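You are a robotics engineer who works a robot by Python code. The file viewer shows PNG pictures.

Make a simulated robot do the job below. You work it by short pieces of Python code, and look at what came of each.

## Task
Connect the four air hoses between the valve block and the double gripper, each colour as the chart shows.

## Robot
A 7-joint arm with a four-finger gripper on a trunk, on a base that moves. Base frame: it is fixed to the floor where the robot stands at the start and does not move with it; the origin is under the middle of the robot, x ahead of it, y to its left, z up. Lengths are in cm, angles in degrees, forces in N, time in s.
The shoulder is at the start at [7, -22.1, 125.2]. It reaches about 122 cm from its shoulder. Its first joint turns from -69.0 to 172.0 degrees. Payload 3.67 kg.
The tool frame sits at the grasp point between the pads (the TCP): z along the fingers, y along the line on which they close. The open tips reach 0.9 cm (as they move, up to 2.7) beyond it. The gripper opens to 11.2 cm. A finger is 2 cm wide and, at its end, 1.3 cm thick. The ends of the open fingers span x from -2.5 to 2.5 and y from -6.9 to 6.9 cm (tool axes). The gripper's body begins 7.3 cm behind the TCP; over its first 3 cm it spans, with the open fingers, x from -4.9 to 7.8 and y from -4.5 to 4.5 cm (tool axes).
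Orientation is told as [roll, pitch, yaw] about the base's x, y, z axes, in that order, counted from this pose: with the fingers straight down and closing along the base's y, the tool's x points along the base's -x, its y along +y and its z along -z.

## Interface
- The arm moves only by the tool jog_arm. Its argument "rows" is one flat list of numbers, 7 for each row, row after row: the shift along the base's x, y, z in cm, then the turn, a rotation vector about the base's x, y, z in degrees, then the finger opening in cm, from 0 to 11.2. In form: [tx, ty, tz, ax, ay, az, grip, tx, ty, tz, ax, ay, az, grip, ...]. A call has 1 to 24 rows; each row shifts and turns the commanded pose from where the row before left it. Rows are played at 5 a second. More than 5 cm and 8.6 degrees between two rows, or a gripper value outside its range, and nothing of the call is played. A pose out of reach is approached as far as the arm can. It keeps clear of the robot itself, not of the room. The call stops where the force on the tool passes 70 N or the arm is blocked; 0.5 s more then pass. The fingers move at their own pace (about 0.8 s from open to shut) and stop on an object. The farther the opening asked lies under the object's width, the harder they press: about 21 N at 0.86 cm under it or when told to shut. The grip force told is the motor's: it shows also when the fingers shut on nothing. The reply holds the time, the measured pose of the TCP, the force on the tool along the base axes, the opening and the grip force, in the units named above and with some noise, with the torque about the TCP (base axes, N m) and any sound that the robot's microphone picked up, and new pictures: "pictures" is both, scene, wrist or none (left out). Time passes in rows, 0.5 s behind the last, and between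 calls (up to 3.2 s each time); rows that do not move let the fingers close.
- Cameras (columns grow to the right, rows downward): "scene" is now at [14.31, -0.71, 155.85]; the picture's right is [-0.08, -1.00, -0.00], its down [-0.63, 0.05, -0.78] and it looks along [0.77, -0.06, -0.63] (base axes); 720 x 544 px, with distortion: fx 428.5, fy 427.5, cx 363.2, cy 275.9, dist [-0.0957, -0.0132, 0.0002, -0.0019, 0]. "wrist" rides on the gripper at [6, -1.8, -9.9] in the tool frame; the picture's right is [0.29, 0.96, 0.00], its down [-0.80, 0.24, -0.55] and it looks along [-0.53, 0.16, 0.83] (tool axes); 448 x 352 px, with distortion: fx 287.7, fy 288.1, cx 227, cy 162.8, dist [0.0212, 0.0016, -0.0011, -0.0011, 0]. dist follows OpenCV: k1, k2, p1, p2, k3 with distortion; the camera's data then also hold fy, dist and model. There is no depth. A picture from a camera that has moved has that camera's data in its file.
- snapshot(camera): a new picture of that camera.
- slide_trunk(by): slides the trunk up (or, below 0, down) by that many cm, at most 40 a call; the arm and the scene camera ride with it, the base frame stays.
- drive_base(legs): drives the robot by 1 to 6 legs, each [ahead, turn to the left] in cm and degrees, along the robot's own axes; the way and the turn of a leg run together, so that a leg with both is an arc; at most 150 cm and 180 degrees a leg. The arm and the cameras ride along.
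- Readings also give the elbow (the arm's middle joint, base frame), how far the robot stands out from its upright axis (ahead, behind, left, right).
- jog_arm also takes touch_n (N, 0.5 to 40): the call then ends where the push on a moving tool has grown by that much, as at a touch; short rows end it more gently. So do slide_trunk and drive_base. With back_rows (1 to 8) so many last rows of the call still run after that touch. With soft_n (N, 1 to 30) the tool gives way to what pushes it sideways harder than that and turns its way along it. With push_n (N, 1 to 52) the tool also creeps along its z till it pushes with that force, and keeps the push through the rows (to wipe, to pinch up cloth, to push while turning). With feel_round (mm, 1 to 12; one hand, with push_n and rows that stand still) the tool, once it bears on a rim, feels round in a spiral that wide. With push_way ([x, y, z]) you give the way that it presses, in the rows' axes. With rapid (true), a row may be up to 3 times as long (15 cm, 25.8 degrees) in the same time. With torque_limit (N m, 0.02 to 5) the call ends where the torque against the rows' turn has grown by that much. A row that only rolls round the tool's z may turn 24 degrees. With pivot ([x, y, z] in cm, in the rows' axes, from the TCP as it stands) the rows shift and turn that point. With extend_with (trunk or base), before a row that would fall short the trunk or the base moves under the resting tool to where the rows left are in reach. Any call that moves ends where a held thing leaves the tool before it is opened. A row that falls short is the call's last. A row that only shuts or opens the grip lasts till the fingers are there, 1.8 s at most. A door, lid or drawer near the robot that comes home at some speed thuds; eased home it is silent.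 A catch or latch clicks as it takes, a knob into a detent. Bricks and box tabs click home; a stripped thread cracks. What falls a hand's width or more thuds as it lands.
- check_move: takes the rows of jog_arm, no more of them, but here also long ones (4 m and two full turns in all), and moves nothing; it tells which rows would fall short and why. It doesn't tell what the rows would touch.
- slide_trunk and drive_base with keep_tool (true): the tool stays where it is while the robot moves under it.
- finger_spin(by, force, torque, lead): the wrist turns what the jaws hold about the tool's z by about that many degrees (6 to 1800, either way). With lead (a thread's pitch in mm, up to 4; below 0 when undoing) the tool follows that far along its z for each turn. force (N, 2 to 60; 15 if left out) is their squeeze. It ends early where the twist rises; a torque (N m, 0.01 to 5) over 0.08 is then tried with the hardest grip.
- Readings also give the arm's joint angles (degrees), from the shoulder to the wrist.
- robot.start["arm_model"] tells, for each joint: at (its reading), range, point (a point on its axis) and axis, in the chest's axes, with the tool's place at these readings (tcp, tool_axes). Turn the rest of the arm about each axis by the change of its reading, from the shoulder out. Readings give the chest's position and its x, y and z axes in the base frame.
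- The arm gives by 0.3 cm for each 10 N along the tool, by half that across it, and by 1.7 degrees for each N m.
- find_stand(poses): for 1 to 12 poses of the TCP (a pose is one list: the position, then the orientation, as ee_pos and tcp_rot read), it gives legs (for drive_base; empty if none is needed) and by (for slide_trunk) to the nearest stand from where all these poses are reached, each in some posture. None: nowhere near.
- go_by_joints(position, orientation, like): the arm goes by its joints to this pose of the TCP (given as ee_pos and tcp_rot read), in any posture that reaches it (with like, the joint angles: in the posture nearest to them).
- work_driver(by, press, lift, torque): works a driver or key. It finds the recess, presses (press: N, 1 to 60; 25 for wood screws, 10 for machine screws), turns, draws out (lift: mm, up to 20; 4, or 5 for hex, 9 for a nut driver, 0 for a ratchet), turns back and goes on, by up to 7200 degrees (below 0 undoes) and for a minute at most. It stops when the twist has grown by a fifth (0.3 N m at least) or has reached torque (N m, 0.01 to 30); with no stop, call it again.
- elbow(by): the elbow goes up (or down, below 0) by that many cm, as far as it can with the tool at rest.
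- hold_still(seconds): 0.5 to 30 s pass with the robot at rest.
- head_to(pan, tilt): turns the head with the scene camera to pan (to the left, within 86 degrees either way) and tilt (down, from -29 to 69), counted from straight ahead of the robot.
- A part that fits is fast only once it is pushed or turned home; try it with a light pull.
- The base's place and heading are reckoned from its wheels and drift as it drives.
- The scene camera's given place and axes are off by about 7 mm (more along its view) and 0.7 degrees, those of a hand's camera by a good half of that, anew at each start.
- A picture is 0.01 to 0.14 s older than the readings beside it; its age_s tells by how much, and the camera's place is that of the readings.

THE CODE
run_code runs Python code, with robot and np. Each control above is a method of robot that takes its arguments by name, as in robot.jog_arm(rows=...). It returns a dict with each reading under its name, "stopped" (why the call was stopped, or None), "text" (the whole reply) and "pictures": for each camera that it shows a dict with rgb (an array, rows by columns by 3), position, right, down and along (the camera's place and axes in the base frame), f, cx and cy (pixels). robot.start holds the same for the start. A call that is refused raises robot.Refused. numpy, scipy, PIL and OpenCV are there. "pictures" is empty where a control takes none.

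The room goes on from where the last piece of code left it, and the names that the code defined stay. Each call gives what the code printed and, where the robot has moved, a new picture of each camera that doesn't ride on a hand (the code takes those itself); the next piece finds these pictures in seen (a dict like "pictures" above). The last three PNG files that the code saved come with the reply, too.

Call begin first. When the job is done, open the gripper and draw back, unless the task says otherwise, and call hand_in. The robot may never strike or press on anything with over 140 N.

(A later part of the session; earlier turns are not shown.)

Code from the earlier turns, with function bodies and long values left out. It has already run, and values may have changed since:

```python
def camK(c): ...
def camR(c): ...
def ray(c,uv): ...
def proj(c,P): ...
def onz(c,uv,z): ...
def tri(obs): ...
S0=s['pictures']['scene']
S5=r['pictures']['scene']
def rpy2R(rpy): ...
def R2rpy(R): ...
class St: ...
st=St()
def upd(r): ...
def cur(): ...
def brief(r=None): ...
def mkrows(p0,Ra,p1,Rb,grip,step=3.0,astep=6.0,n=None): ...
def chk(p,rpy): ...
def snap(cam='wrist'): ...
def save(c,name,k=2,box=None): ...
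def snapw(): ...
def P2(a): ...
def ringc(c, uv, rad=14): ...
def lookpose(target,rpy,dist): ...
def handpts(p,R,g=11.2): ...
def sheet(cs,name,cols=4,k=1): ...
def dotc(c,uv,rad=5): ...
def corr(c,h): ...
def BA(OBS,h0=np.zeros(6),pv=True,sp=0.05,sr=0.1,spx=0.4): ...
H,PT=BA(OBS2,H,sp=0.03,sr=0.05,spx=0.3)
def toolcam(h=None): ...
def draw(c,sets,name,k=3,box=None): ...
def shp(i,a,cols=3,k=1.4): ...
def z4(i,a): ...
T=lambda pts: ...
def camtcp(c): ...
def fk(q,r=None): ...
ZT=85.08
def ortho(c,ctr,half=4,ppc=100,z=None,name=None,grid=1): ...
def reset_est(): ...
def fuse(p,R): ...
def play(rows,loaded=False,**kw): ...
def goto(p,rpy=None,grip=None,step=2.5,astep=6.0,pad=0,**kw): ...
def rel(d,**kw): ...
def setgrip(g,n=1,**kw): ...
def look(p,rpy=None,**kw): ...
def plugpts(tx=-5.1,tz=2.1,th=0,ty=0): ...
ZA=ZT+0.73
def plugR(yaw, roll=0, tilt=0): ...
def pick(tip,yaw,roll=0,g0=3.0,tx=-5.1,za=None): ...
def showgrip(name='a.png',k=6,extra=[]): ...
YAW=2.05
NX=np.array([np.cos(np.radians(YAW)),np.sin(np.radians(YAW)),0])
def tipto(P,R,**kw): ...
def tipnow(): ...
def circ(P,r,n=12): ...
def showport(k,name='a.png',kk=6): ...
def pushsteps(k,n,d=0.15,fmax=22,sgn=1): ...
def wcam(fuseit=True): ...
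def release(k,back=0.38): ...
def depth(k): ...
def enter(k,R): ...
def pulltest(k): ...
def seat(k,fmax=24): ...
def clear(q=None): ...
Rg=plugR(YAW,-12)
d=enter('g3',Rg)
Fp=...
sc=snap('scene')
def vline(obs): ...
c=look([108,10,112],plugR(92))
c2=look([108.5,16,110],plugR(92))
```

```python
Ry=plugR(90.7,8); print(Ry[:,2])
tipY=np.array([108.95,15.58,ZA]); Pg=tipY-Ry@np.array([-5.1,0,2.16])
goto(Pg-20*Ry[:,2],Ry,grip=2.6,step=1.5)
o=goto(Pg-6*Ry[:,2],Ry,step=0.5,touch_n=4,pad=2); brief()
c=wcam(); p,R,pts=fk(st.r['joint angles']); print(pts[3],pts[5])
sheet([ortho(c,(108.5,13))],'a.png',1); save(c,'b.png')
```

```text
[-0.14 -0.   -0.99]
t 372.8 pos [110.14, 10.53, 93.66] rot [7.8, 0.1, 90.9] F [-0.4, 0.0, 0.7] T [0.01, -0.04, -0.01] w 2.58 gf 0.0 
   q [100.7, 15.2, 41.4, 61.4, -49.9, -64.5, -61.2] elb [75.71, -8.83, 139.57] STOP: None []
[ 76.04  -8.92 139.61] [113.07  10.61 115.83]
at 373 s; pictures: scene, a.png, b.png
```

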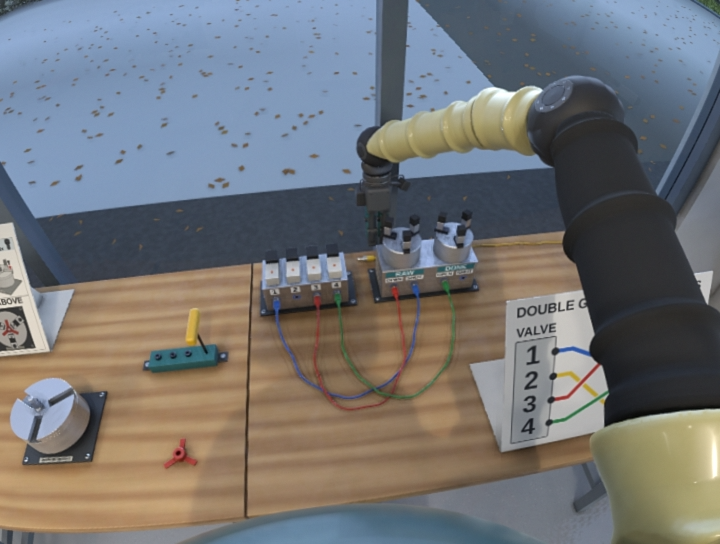

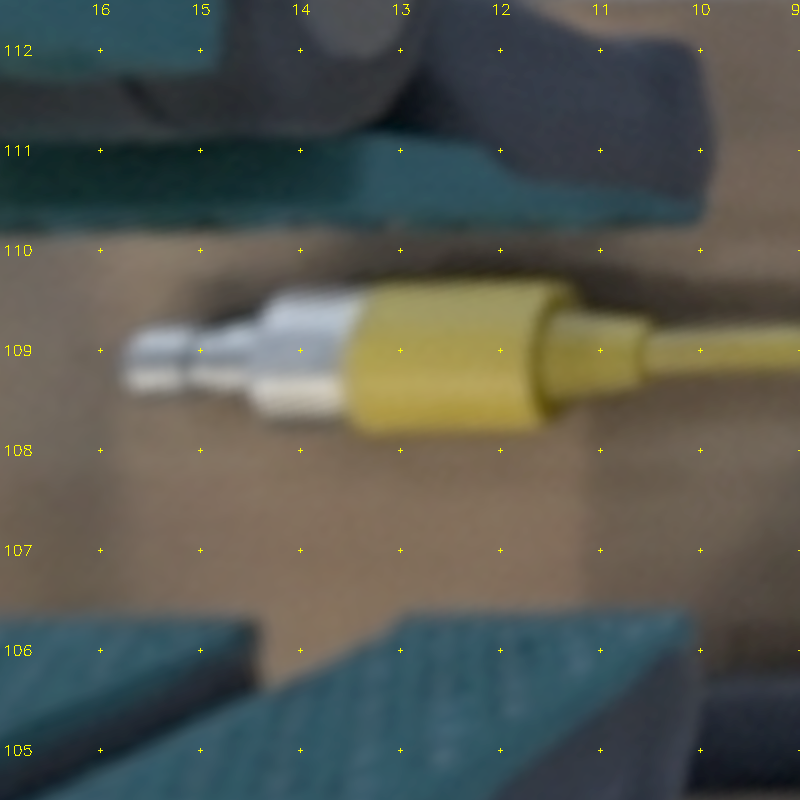

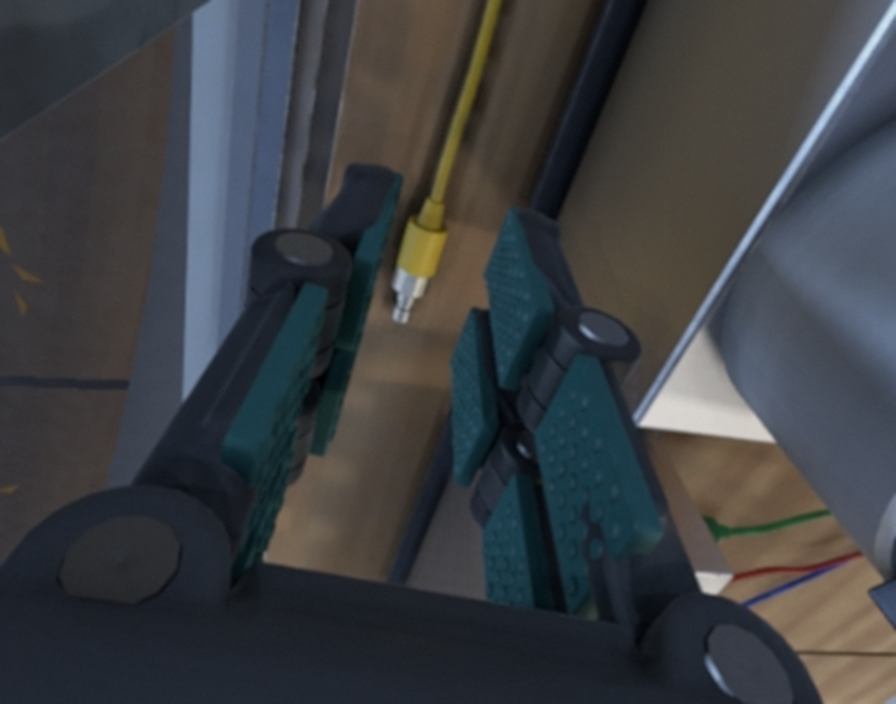

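```python
o=goto(Pg+[0,0.1,0]-2.1*Ry[:,2],Ry,step=0.4,touch_n=4); brief()
assert not o['stopped']
ok=pick((108.9,15.68),91,8,g0=2.5,tx=-5.1)
assert ok
rel(-4*st.cR[:,2],step=1,pad=2); brief(); st.tip=st.tip+[0.03,0.05,0.0]; showgrip('a.png');
```

```text
t 375.2 pos [109.7, 10.59, 89.98] rot [7.8, 0.1, 90.9] F [0.3, -0.5, -0.2] T [-0.01, 0.0, 0.0] w 2.58 gf 0.1 
   q [98.2, 14.5, 40.5, 60.3, -49.9, -62.4, -61.4] elb [76.21, -8.18, 137.22] STOP: None []
t 377.7 pos [109.22, 10.52, 88.07] rot [7.9, 0.0, 90.9] F [0.6, 0.6, -0.1] T [0.0, 0.0, 0.01] w 2.48 gf 0.2 
   q [97.0, 14.2, 40.0, 59.9, -49.8, -61.3, -61.5] elb [76.58, -7.85, 136.14] STOP: None []
t 379.6 pos [109.3, 10.66, 87.9] rot [8.0, 0.0, 90.9] F [-0.4, 0.1, 0.0] T [0.0, -0.02, -0.03] w 1.37 gf 20.7 
   q [96.8, 14.1, 40.0, 59.6, -49.7, -61.3, -61.7] elb [76.37, -7.9, 135.96] STOP: None []
t 381.1 pos [109.86, 10.54, 91.81] rot [7.9, 0.0, 90.9] F [-0.2, -0.1, -1.5] T [0.02, 0.01, 0.04] w 1.37 gf 21.4 
   q [100.1, 14.7, 40.5, 61.0, -49.1, -63.7, -61.6] elb [76.21, -8.76, 138.43] STOP: None []
at 381 s; pictures: scene, a.png
```

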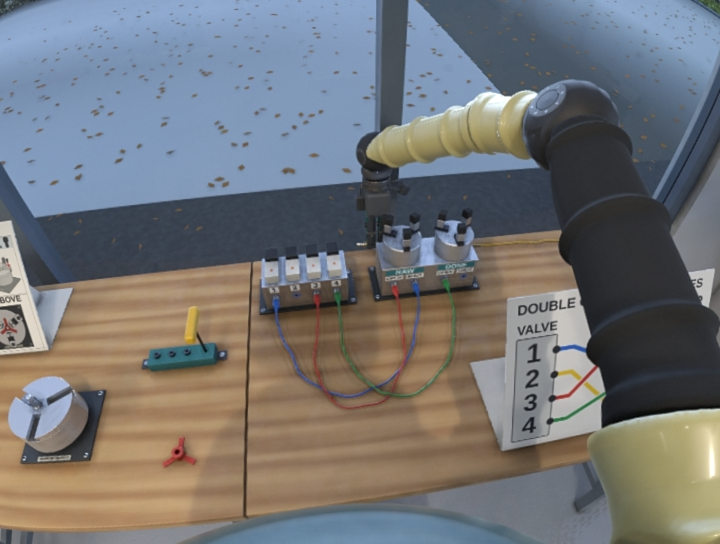

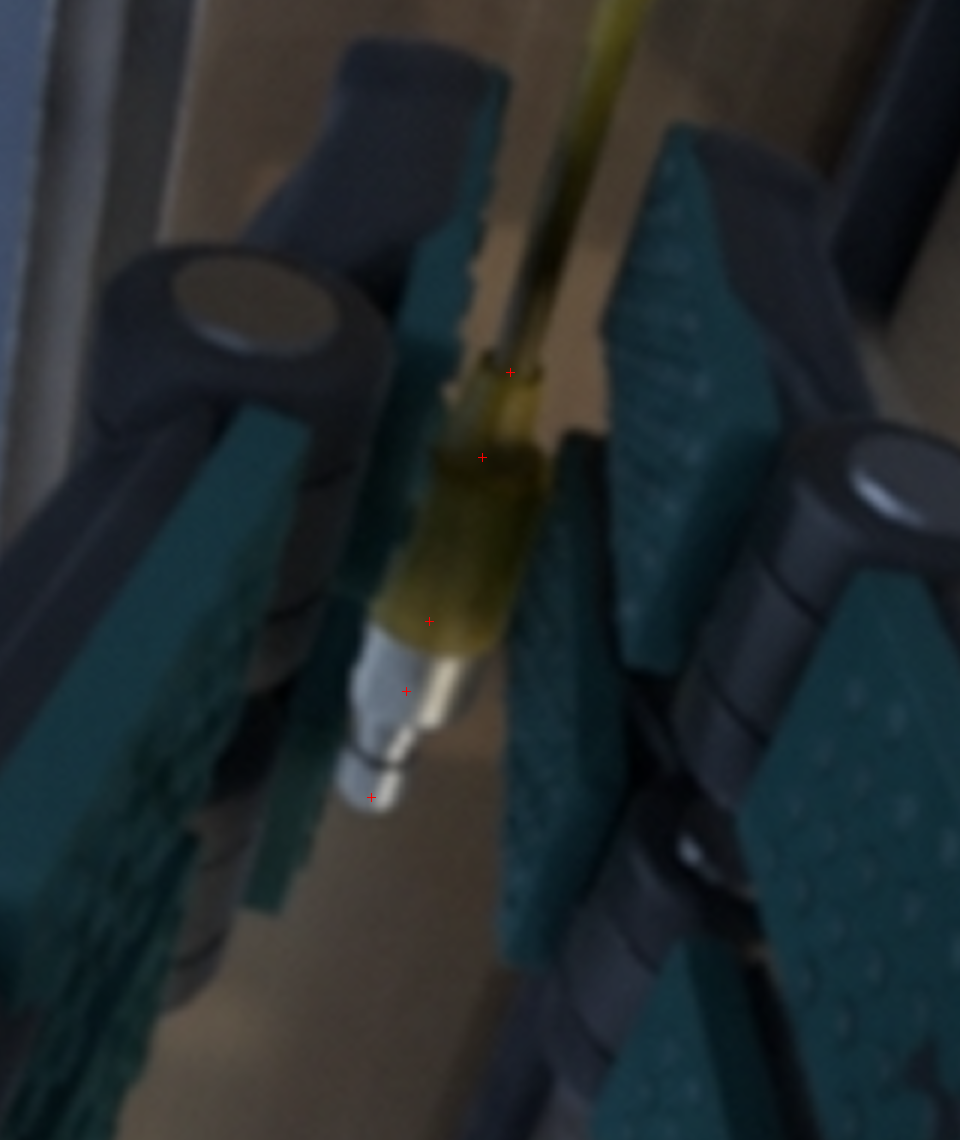

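```python
goto([111,10.5,104],step=1.5); goto([109.5,10,116],plugR(91,0),step=1.5); brief()
chk([104,-18,141],[0,0,91])
goto([108,-3,129],step=1.5,pad=2); brief(); print(clear())
upd(robot.head_to(pan=-14,tilt=38))
```

```text
t 385.7 pos [109.39, 9.97, 115.96] rot [0.0, 0.0, 90.9] F [0.7, 0.3, -0.7] T [0.02, -0.01, -0.03] w 1.37 gf 21.0 
   q [119.5, 18.9, 40.1, 73.2, -48.3, -66.2, -57.6] elb [70.53, -12.45, 155.52] STOP: None []
every row is in reach
t 388.9 pos [108.06, -3.04, 129.0] rot [0.1, 0.1, 90.9] F [0.1, 0.3, -0.8] T [-0.01, 0.05, 0.01] w 1.37 gf 20.9 
   q [129.0, 28.1, 38.8, 73.0, -47.7, -76.4, -66.3] elb [64.18, -20.26, 160.19] STOP: None []
clear: upper 39.0 fore 41.9 wrist 49.3 hand 40.3
at 390 s; pictures: scene
```

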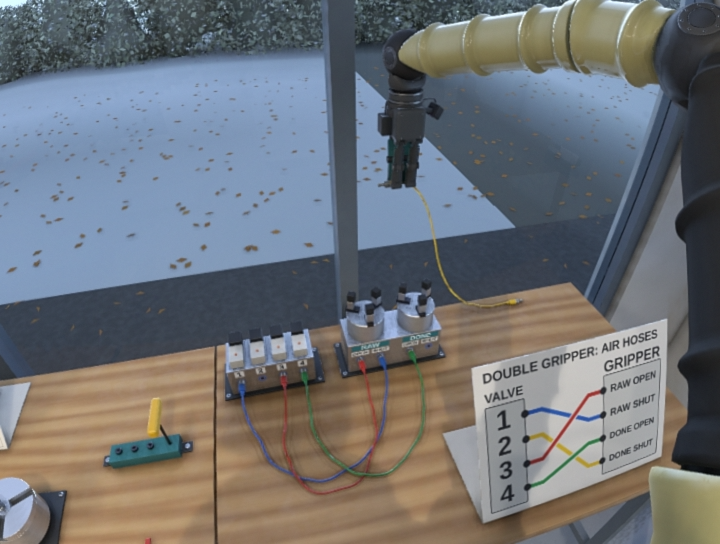

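```python
goto([102,-16,137],step=1.2); goto([92,-18,141],step=1.2,pad=3); brief(); print(clear())
sc=snap('scene'); save(sc,'a.png',3,(320,100,620,440))
goto([85,-16,141],step=1.0,pad=3); brief(); print(clear())
```

```text
t 397.0 pos [92.09, -18.11, 140.87] rot [0.0, 0.0, 90.9] F [0.0, -0.2, -0.7] T [0.0, 0.02, 0.01] w 1.37 gf 20.6 
   q [151.5, 45.8, 32.0, 90.3, -52.2, -85.9, -68.0] elb [46.83, -34.28, 164.55] STOP: None []
clear: upper 45.1 fore 48.6 wrist 51.4 hand 40.6
t 400.5 pos [84.97, -16.12, 140.91] rot [0.1, 0.0, 90.9] F [-0.5, 0.0, -0.8] T [0.01, 0.01, -0.01] w 1.37 gf 20.9 
   q [158.4, 50.3, 30.9, 101.4, -53.5, -86.3, -61.6] elb [42.05, -37.12, 163.97] STOP: None []
clear: upper 45.6 fore 48.4 wrist 49.4 hand 38.6
at 401 s; pictures: scene, a.png
```

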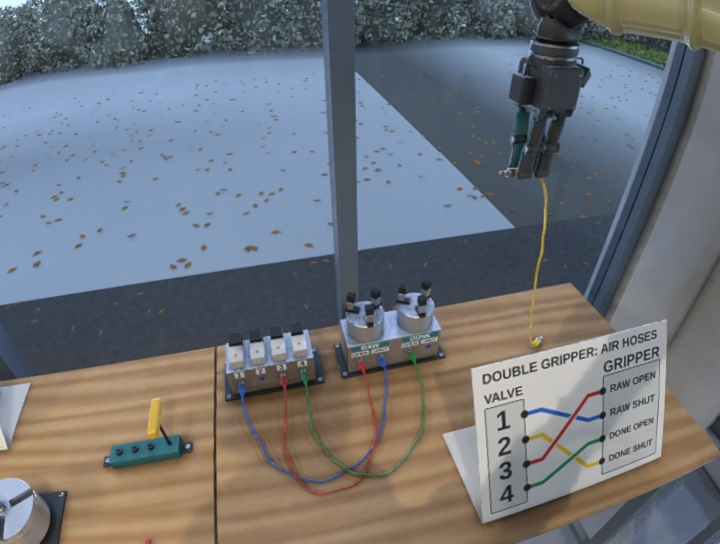

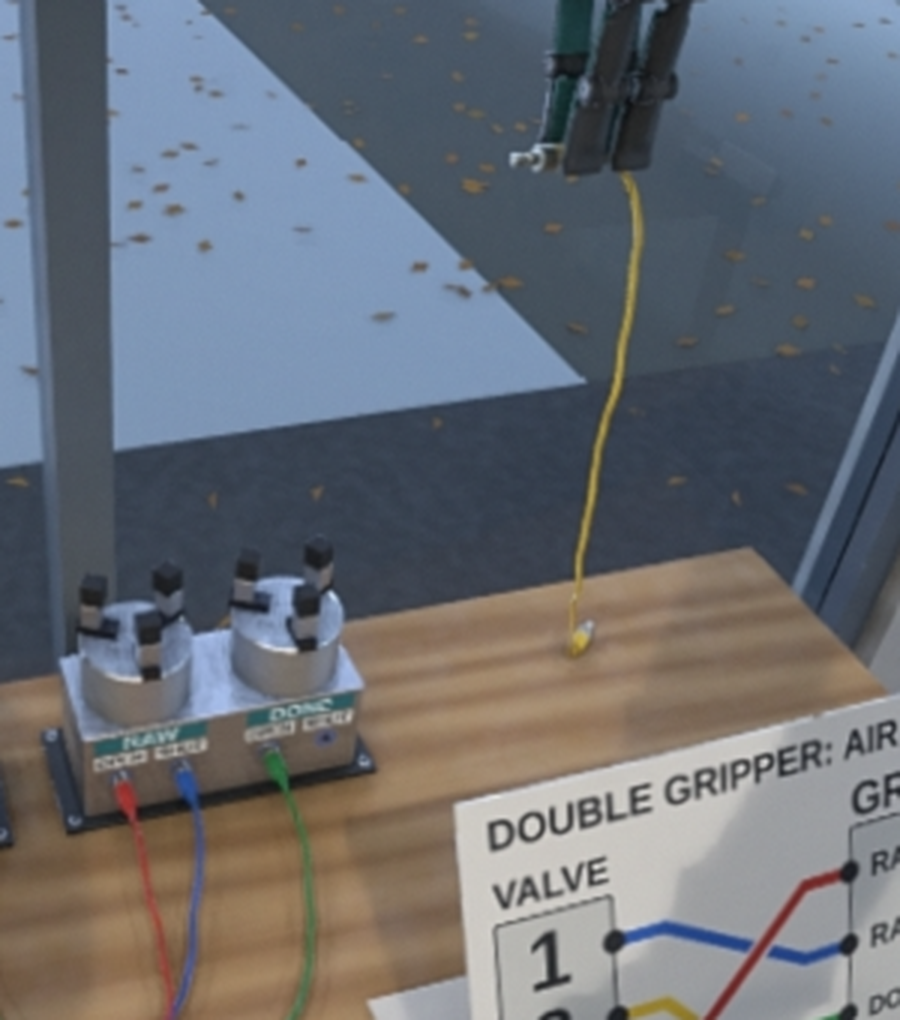

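```python
goto([81,-3,131],step=1.5); print(clear())
goto([78,12,116],step=1.5); print(clear())
goto([79,26,102],plugR(70),step=1.5,pad=2); brief(); print(clear())
upd(robot.head_to(pan=-8,tilt=47)); showgrip('a.png');
```

```text
clear: upper 45.3 fore 39.5 wrist 39.0 hand 28.2
clear: upper 43.0 fore 29.3 wrist 28.8 hand 20.0
t 412.0 pos [79.04, 25.89, 102.07] rot [0.1, -0.2, 70.2] F [-0.3, 0.1, -0.4] T [0.02, 0.02, -0.01] w 1.37 gf 20.7 
   q [127.3, 7.2, 35.2, 115.7, -61.6, -36.1, 5.4] elb [68.35, -2.18, 161.82] STOP: None []
clear: upper 38.6 fore 29.4 wrist 30.3 hand 23.4
at 413 s; pictures: scene, a.png
```

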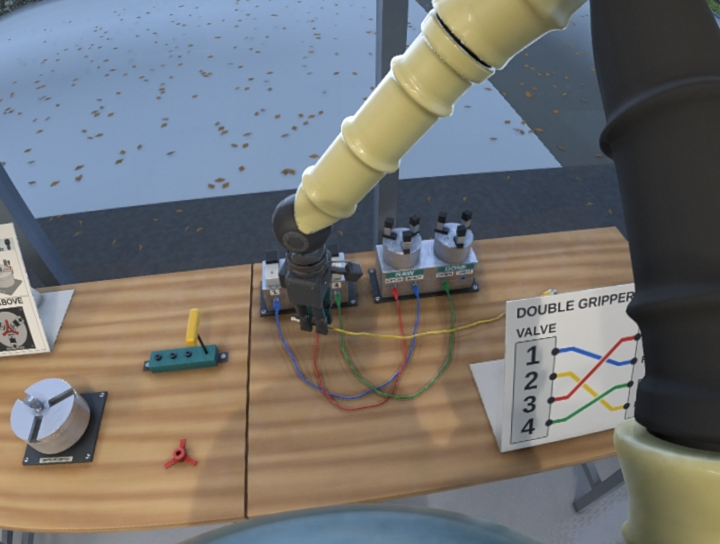

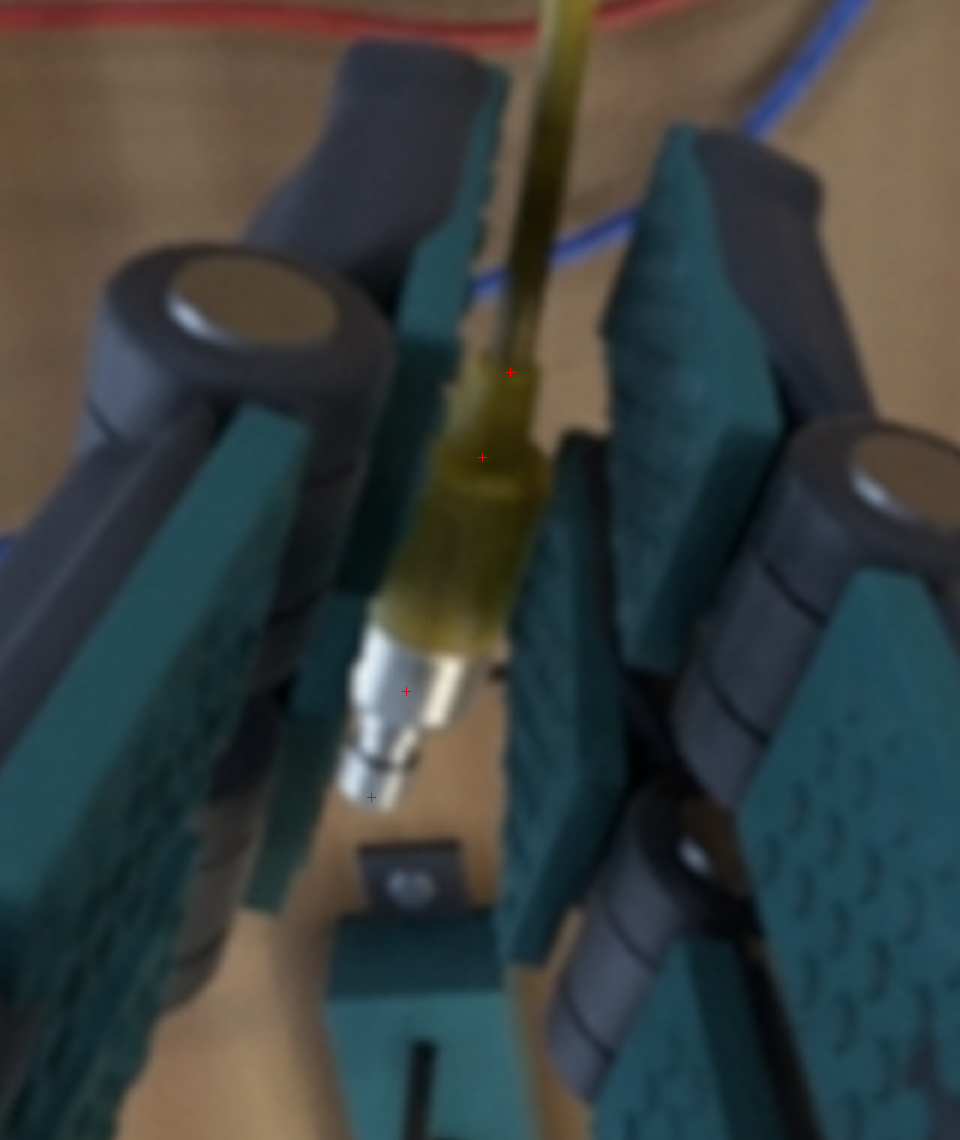

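```python
tipto(PT['v2']-4*NX+[0,0,4],plugR(YAW),step=1.5,astep=5)
tipto(PT['v2']-1.5*NX,plugR(YAW),step=0.7,pad=2); brief()
c=showport('v2'); save(c,'b.png')
```

```text
t 419.5 pos [88.24, 30.52, 91.64] rot [-0.3, -0.1, 2.2] F [0.6, -0.8, -0.1] T [0.0, -0.02, 0.03] w 1.37 gf 21.2 
   q [118.8, -7.9, 24.3, 97.3, -39.5, -28.5, 53.4] elb [71.83, 10.78, 154.66] STOP: None []
tip rel port [-1.48 -0.02 -0.01]
at 420 s; pictures: scene, a.png, b.png
```

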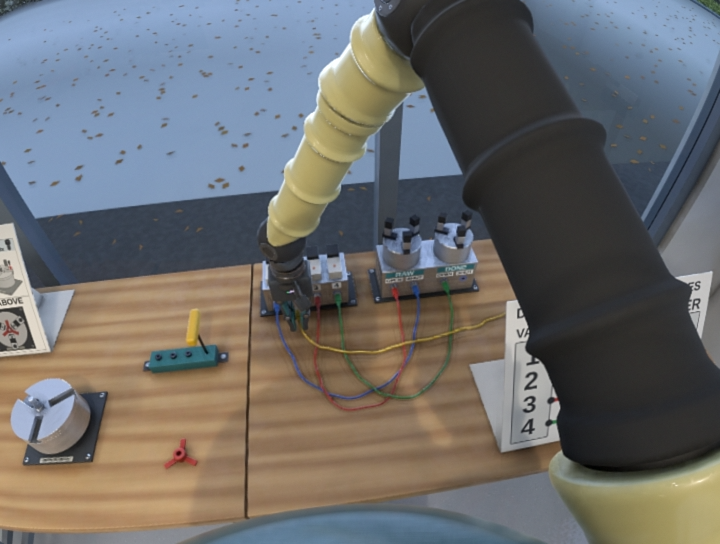

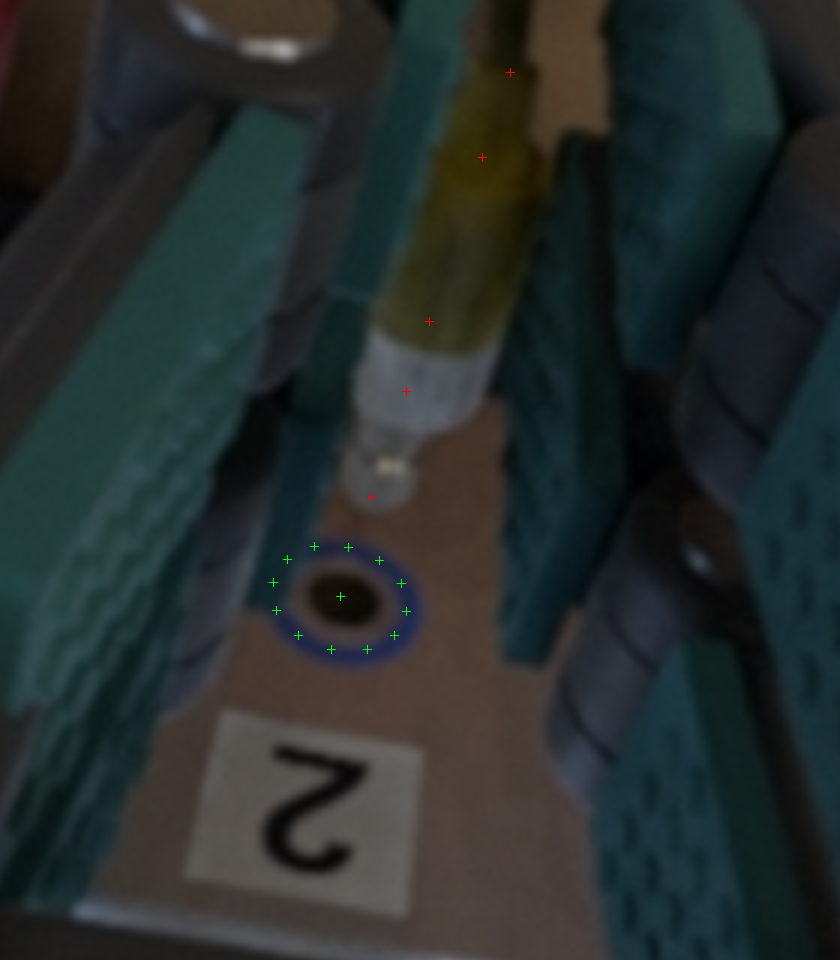

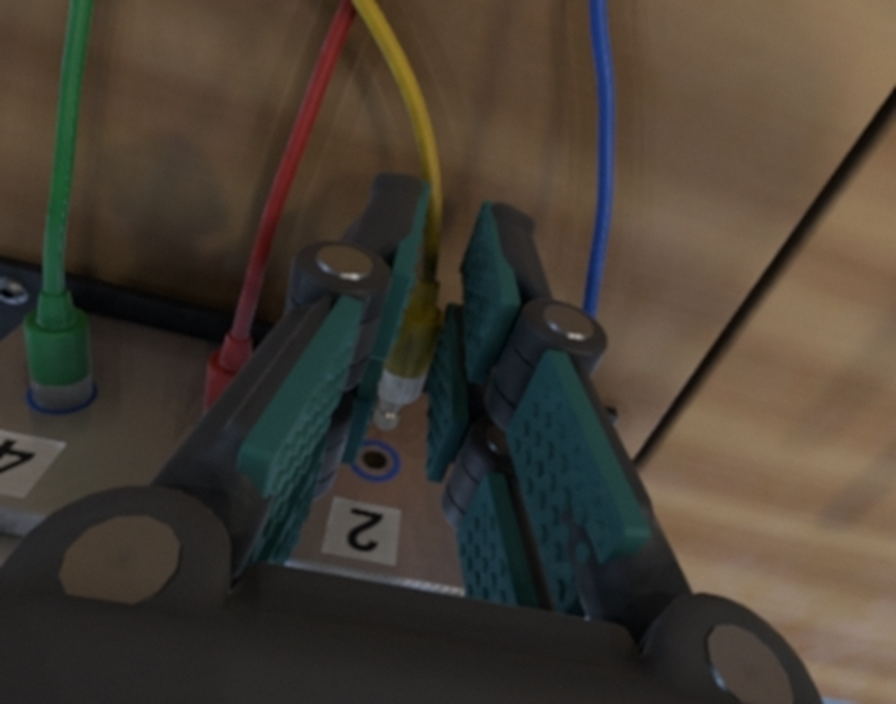

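```python
st.tip=st.tip+[0,-0.02,0.06]
d=enter('v2',plugR(YAW))
c=showport('v2','b.png')
if d>0.12 and seat('v2'): Fp=pulltest('v2')
c=showport('v2')
```

```text
STOPPED stopped in row 8: the force on the tool changed by as much as was asked; the commanded pose now lies on the row's line, as far along as the tool got
entered to 0.39 [0.3, 0.7, -0.3]
tip rel port [ 0.38 -0.01 -0.05]
  meas 0.38 F [-1.5  0.5 -2. ] T [-0.05, 0.08, 0.01]
  meas 0.58 F [-2.8 -1.8 -1.1] T [-0.03, 0.17, -0.07]
  meas 0.68 F [-4.7 -2.2 -1.3] T [-0.01, 0.17, -0.06]
  meas 0.90 F [-4.6 -1.8  0.7] T [-0.03, 0.04, -0.12]
  meas 0.96 F [-4.   0.7 -1.6] T [-0.02, 0.13, 0.04]
  meas 1.02 F [-5.2  0.6  0.9] T [-0.01, 0.07, -0.02]
  meas 1.06 F [-8.2 -0.6  1.5] T [-0.03, 0.1, -0.03]
  meas 1.14 F [-9.7 -1.   1.9] T [-0.03, 0.17, -0.03]
  meas 1.34 F [-12.1  -1.    0.5] T [-0.03, 0.25, -0.02]
DEVIATION [-0.62 -0.07  0.13]
  meas 1.23 F [-15.4  -0.4   0.1] T [-0.05, 0.35, 0.01]
  >> heard: snap
  meas 1.60 F [-11.4  -1.2  -0.4] T [-0.04, 0.31, -0.01]
  meas 1.64 F [-12.   -0.5  -1.4] T [-0.02, 0.32, -0.02]
DEVIATION [-0.65 -0.09  0.04]
  meas 1.65 F [-16.8  -1.   -0.8] T [0.0, 0.35, -0.05]
snapped True
cmd 1.53 meas 1.65 F [ 5.1   0.02 -2.7 ] T [0.0, 0.07, 0.0] w 1.37
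cmd 1.41 meas 1.64 F [ 7.2  -0.26 -2.3 ] T [-0.01, 0.0, -0.02] w 1.37
pull 7.2 N, depth 1.64 -> 1.64
tip rel port [ 1.41 -0.04 -0.08]
at 434 s; pictures: scene, b.png, a.png
```

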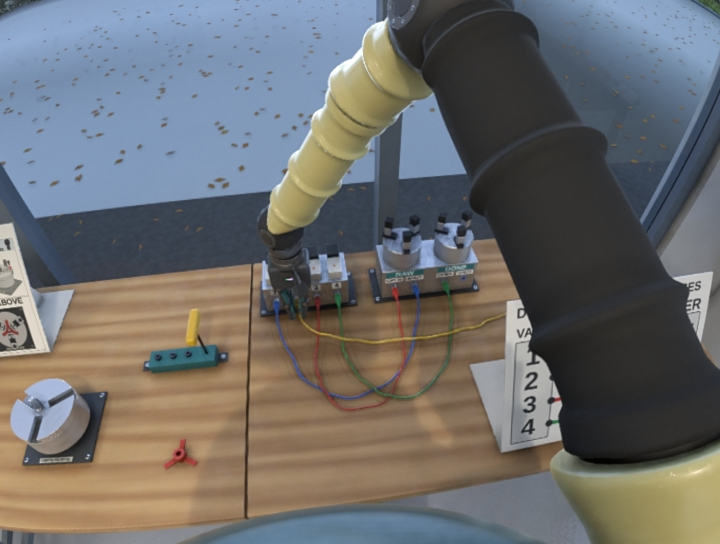

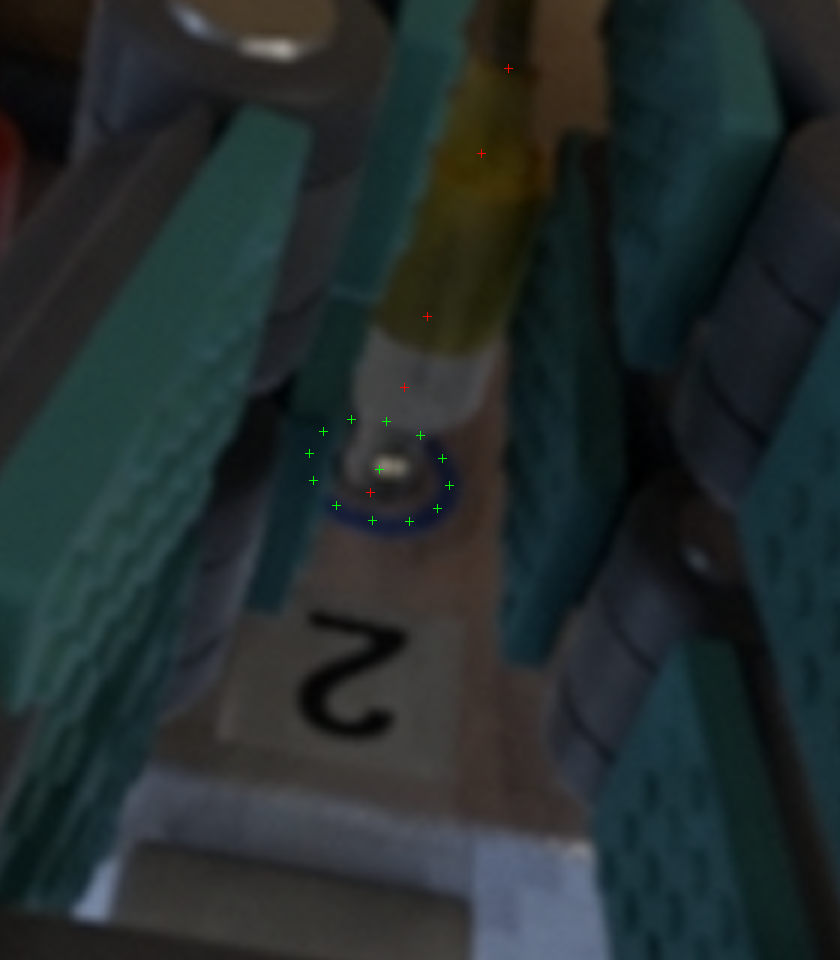

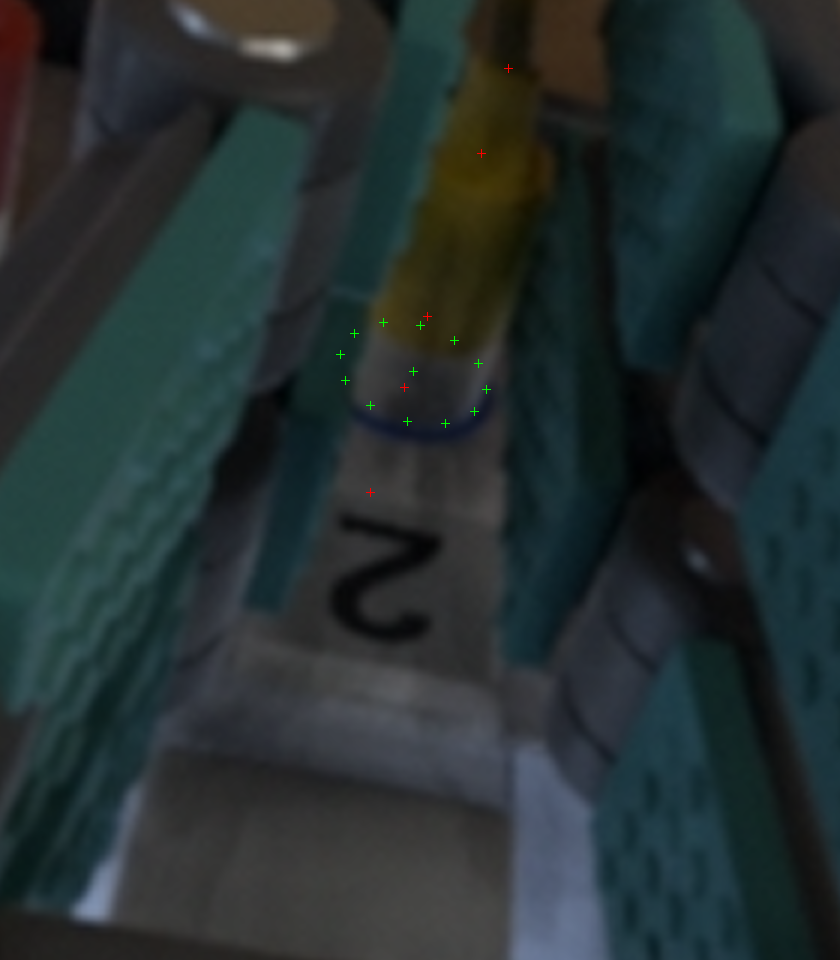

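```python
release('v2',0.033*Fp)
goto([86,24,106],plugR(-10),grip=6); goto([87,0,106],plugR(-65)); print(clear())
c=look([88,-20,102],plugR(-75)); brief(); print(clear())
sheet([ortho(c,(90,-26),10,40,grid=2)],'a.png',1); save(c,'b.png')
```

```text
F before release [3.3, -0.2, -2.3]
t 437.1 pos [90.77, 30.71, 96.8] rot [-0.2, 0.1, 2.2] F [0.5, 0.1, 0.2] T [0.02, 0.02, -0.02] w 2.57 gf 0.0 
   q [121.0, -4.6, 27.6, 95.1, -39.1, -35.0, 51.2] elb [71.17, 8.05, 156.97] STOP: None []
clear: upper 42.6 fore 19.1 wrist 18.6 hand 11.4
t 443.5 pos [87.97, -19.96, 102.0] rot [0.1, 0.2, -75.3] F [0.5, 0.4, 0.8] T [-0.02, -0.01, 0.0] w 5.96 gf 0.0 
   q [135.8, 23.6, -6.7, 105.0, -24.1, -29.4, 75.9] elb [61.6, -19.04, 164.51] STOP: None []
clear: upper 41.3 fore 15.9 wrist 15.4 hand 9.5
at 443 s; pictures: scene, a.png, b.png
```

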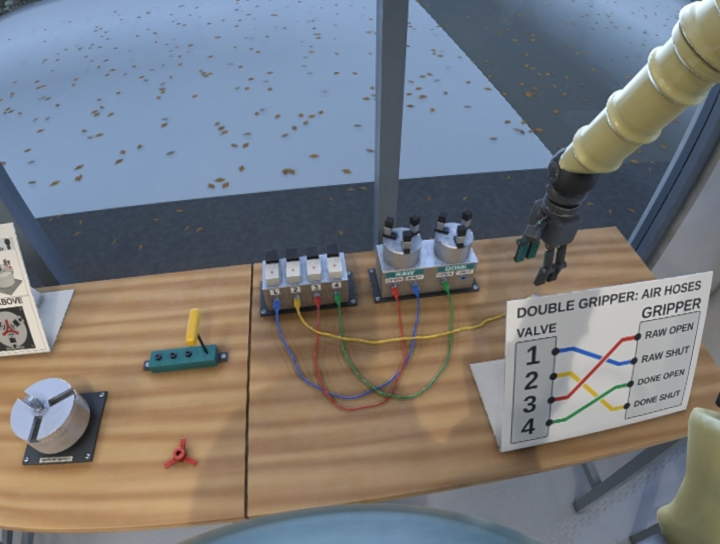

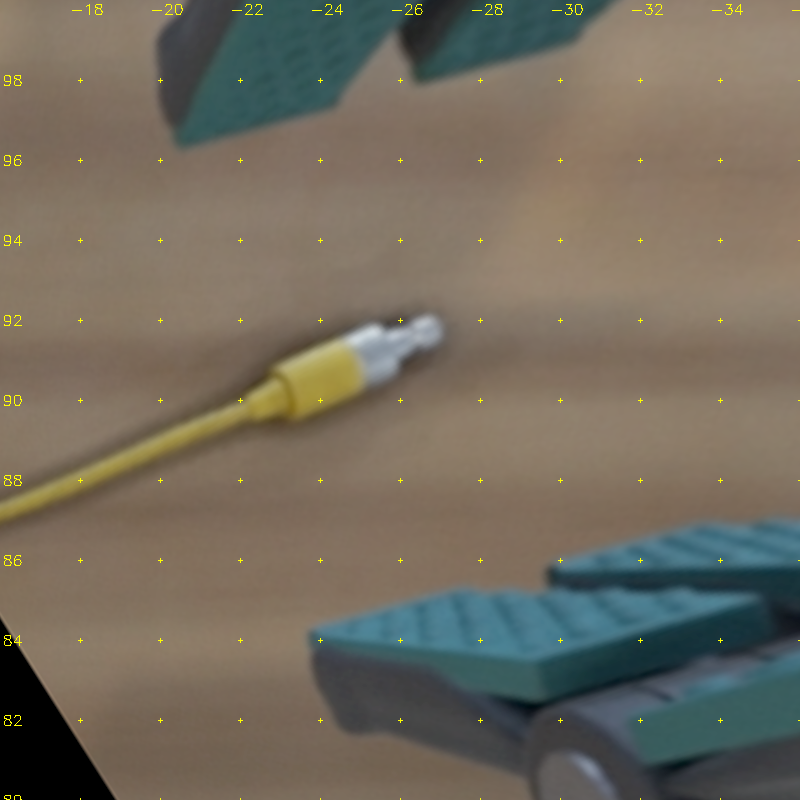

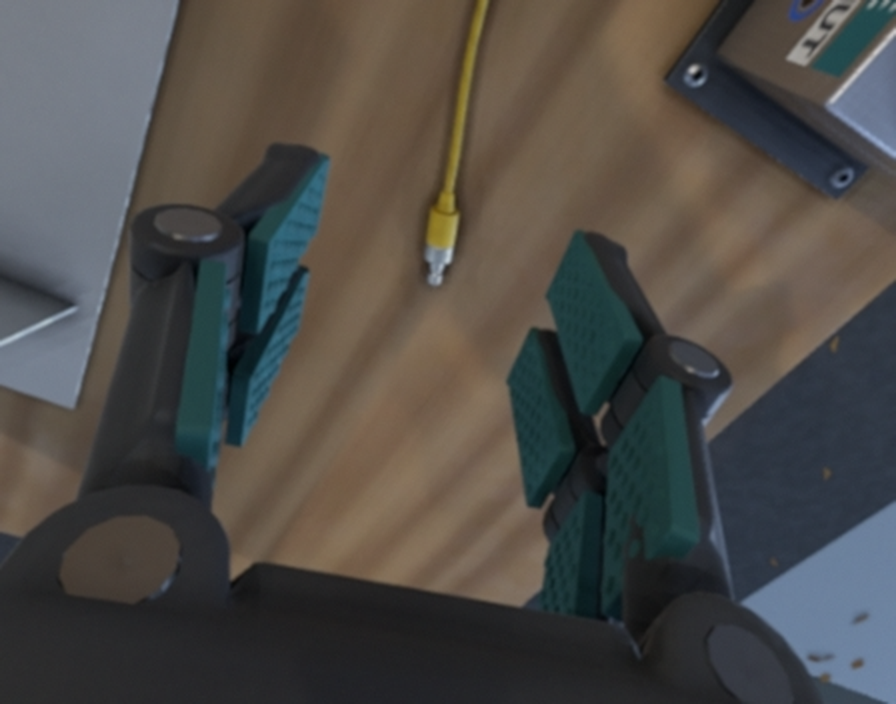

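```python
c=look([89.9,-22.6,92.5],plugR(-66),grip=3.8,step=1.5); brief(); print(clear())
sheet([ortho(c,(90.8,-24.6))],'a.png',1)
```

```text
t 445.5 pos [89.87, -22.52, 92.43] rot [0.1, -0.2, -66.3] F [0.5, -0.1, 0.0] T [-0.02, -0.01, -0.02] w 3.76 gf 0.1 
   q [124.9, 27.1, -3.6, 98.1, -28.6, -25.9, 68.5] elb [65.76, -21.6, 156.44] STOP: None []
clear: upper 36.6 fore 11.8 wrist 12.0 hand 9.7
at 445 s; pictures: scene, a.png
```

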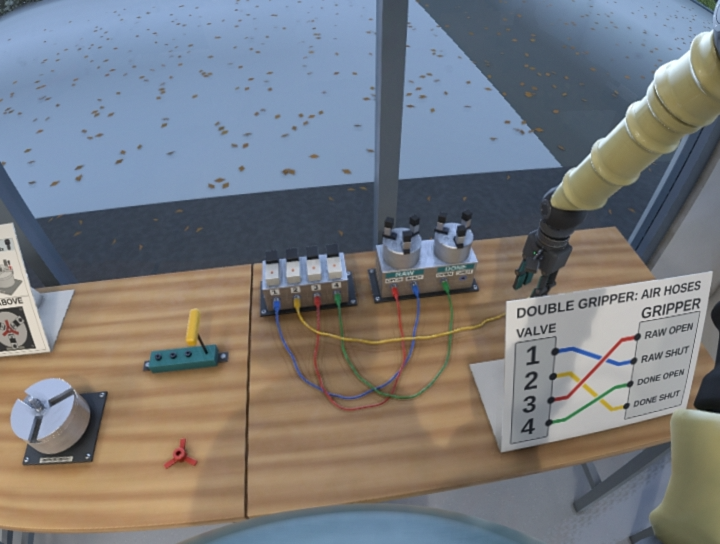

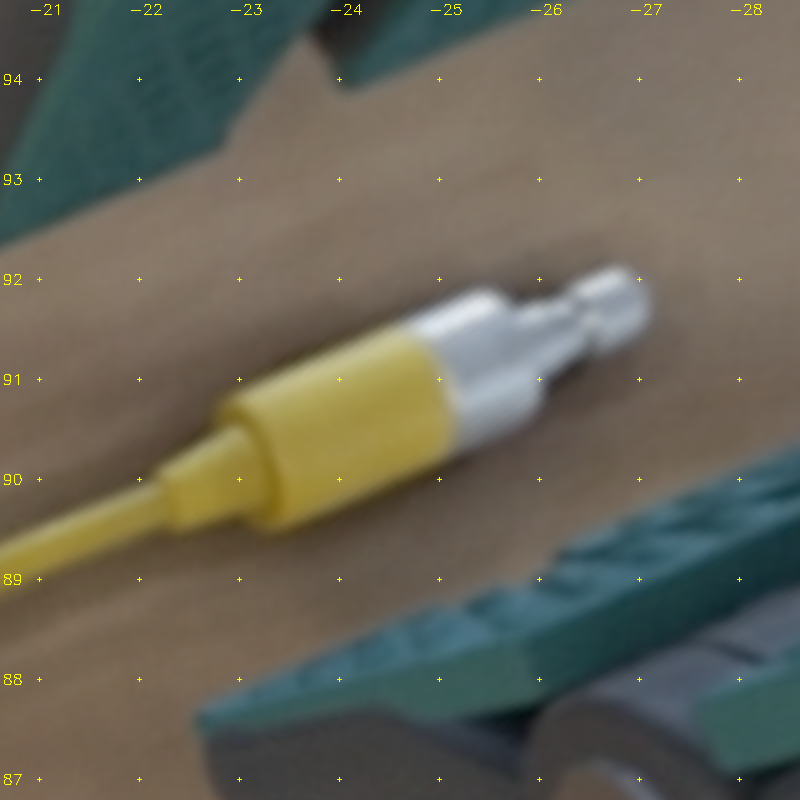

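```python
ok=pick((91.86,-27.0),-66.1,0,g0=3.0,tx=-5.3); print(clear())
assert ok
rel([0,0,3],step=1,pad=2); st.tip=st.tip+[0.03,0.03,0.03]
goto([87.5,-14,96],plugR(-45),step=1.5); print(clear())
goto([87.5,-8,95],plugR(-20,5),step=1.5); print(clear())
Rg=plugR(YAW,12); PT['g4']=np.array([96.24,-8.38,89.62])
tipto(PT['g4']-2.2*NX+[0,0,1.0],Rg,step=1.2,astep=5); print(clear())
tipto(PT['g4']-1.2*NX,Rg,step=0.7,pad=2); brief(); print(clear())
c=showport('g4'); save(c,'b.png')
```

```text
t 448.0 pos [89.66, -22.1, 87.85] rot [0.1, -0.1, -66.3] F [0.0, -0.6, 0.3] T [0.0, -0.02, 0.0] w 2.95 gf 0.1 
   q [120.0, 26.6, -2.7, 96.4, -27.9, -22.9, 68.4] elb [67.85, -21.35, 153.03] STOP: None []
t 449.3 pos [89.69, -22.16, 87.8] rot [0.2, 0.0, -66.3] F [-1.2, -0.3, 0.6] T [-0.02, -0.01, 0.01] w 1.41 gf 20.4 
   q [120.0, 26.7, -2.7, 96.4, -27.9, -22.9, 68.3] elb [67.85, -21.35, 153.03] STOP: None []
clear: upper 33.9 fore 9.7 wrist 11.1 hand 8.9
clear: upper 38.8 fore 12.0 wrist 11.5 hand 6.4
clear: upper 38.0 fore 11.0 wrist 10.5 hand 4.7
clear: upper 34.5 fore 10.7 wrist 11.5 hand 6.1
t 456.6 pos [89.68, -9.14, 91.65] rot [12.2, 0.0, 1.9] F [-0.2, 0.5, -0.1] T [0.0, 0.04, 0.02] w 1.36 gf 21.2 
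   q [119.8, 38.7, 18.2, 101.3, -48.2, -32.3, 19.4] elb [63.61, -29.35, 150.54] STOP: None []
clear: upper 33.6 fore 10.8 wrist 12.3 hand 6.8
tip rel port [-1.23 -0.01 -0.01]
at 457 s; pictures: scene, a.png, b.png
```

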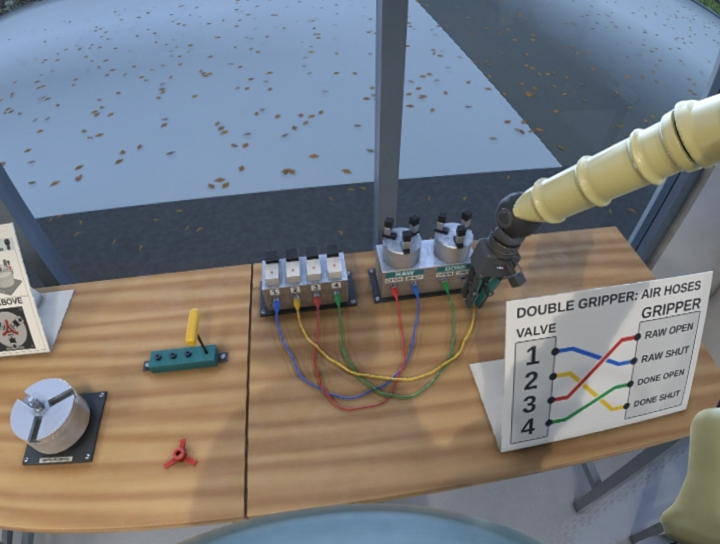

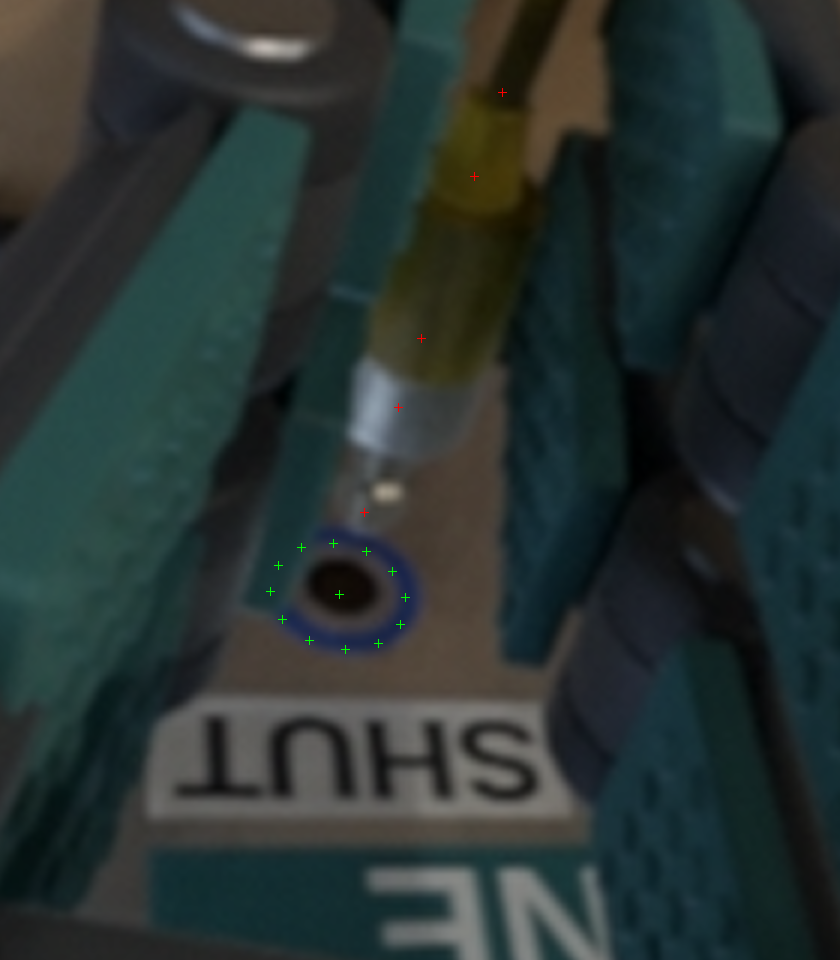

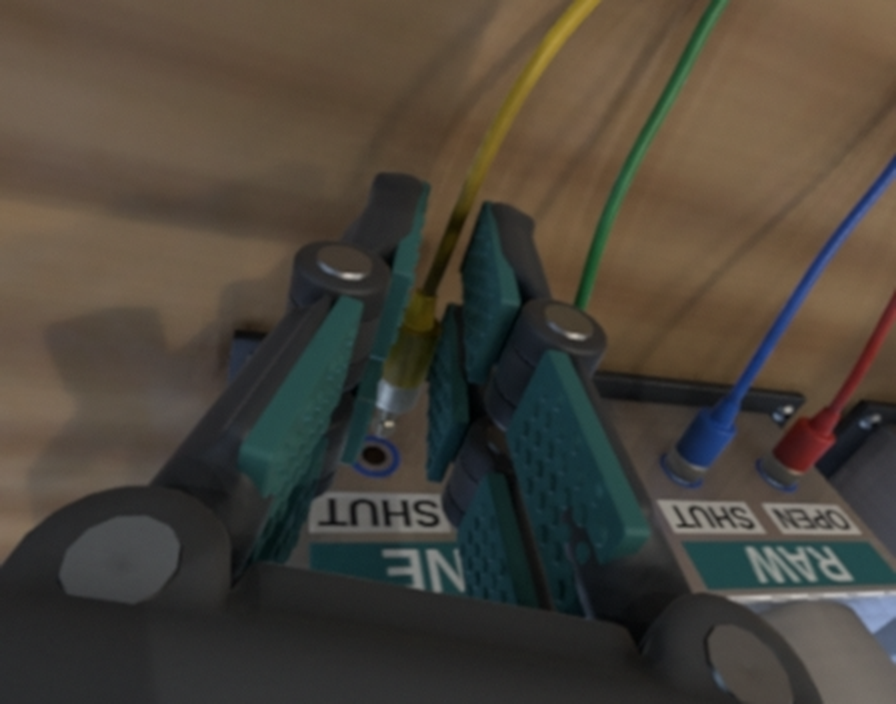

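```python
st.tip=st.tip+[-0.07,0,-0.04]; PT['g4']=PT['g4']+[-0.04,0,-0.04]
d=enter('g4',Rg)
c=showport('g4','b.png')
if d>0.15 and seat('g4'): Fp=pulltest('g4')
c=showport('g4')
```

```text
STOPPED stopped in row 8: the force on the tool changed by as much as was asked; the commanded pose now lies on the row's line, as far along as the tool got
entered to 0.24 [-0.7, -0.2, 0.0]
tip rel port [ 0.24 -0.07 -0.09]
  meas 0.41 F [-0.6  0.1  0.4] T [0.0, 0.02, 0.0]
  meas 0.49 F [-3.5 -0.8  0.8] T [-0.03, -0.01, 0.0]
  meas 0.48 F [-4.  -1.5  0.4] T [-0.01, 0.03, -0.02]
  meas 0.73 F [-1.7 -1.9 -1.4] T [-0.03, 0.07, -0.04]
  meas 0.85 F [-2.9 -0.6 -1.2] T [-0.04, 0.07, -0.02]
  meas 0.92 F [-6.3 -1.3  0.6] T [-0.01, 0.07, 0.02]
  meas 0.96 F [-8.5 -1.7  0.8] T [-0.02, 0.15, -0.02]
  meas 1.10 F [-11.9  -1.7   1.9] T [-0.06, 0.21, -0.05]
  meas 1.14 F [-13.   -0.9   3. ] T [-0.01, 0.16, 0.04]
  meas 1.14 F [-15.3  -0.1   0.7] T [0.0, 0.24, 0.01]
  >> heard: snap
  meas 1.45 F [-10.6  -1.1  -0.6] T [-0.07, 0.21, 0.06]
  meas 1.57 F [-13.3  -0.7  -0.1] T [-0.02, 0.25, 0.03]
DEVIATION [-0.61  0.06  0.08]
  meas 1.56 F [-16.7   0.6   0.5] T [-0.01, 0.23, 0.06]
snapped True
cmd 1.41 meas 1.57 F [ 2.36 -1.19 -2.1 ] T [-0.01, 0.06, -0.04] w 1.36
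cmd 1.29 meas 1.56 F [ 4.39 -0.46 -2.1 ] T [0.01, 0.02, -0.02] w 1.36
cmd 1.17 meas 1.50 F [ 6.87 -0.95 -2.  ] T [-0.02, -0.03, -0.07] w 1.36
pull 6.9 N, depth 1.56 -> 1.50
tip rel port [ 1.17 -0.11 -0.01]
at 472 s; pictures: scene, b.png, a.png
```

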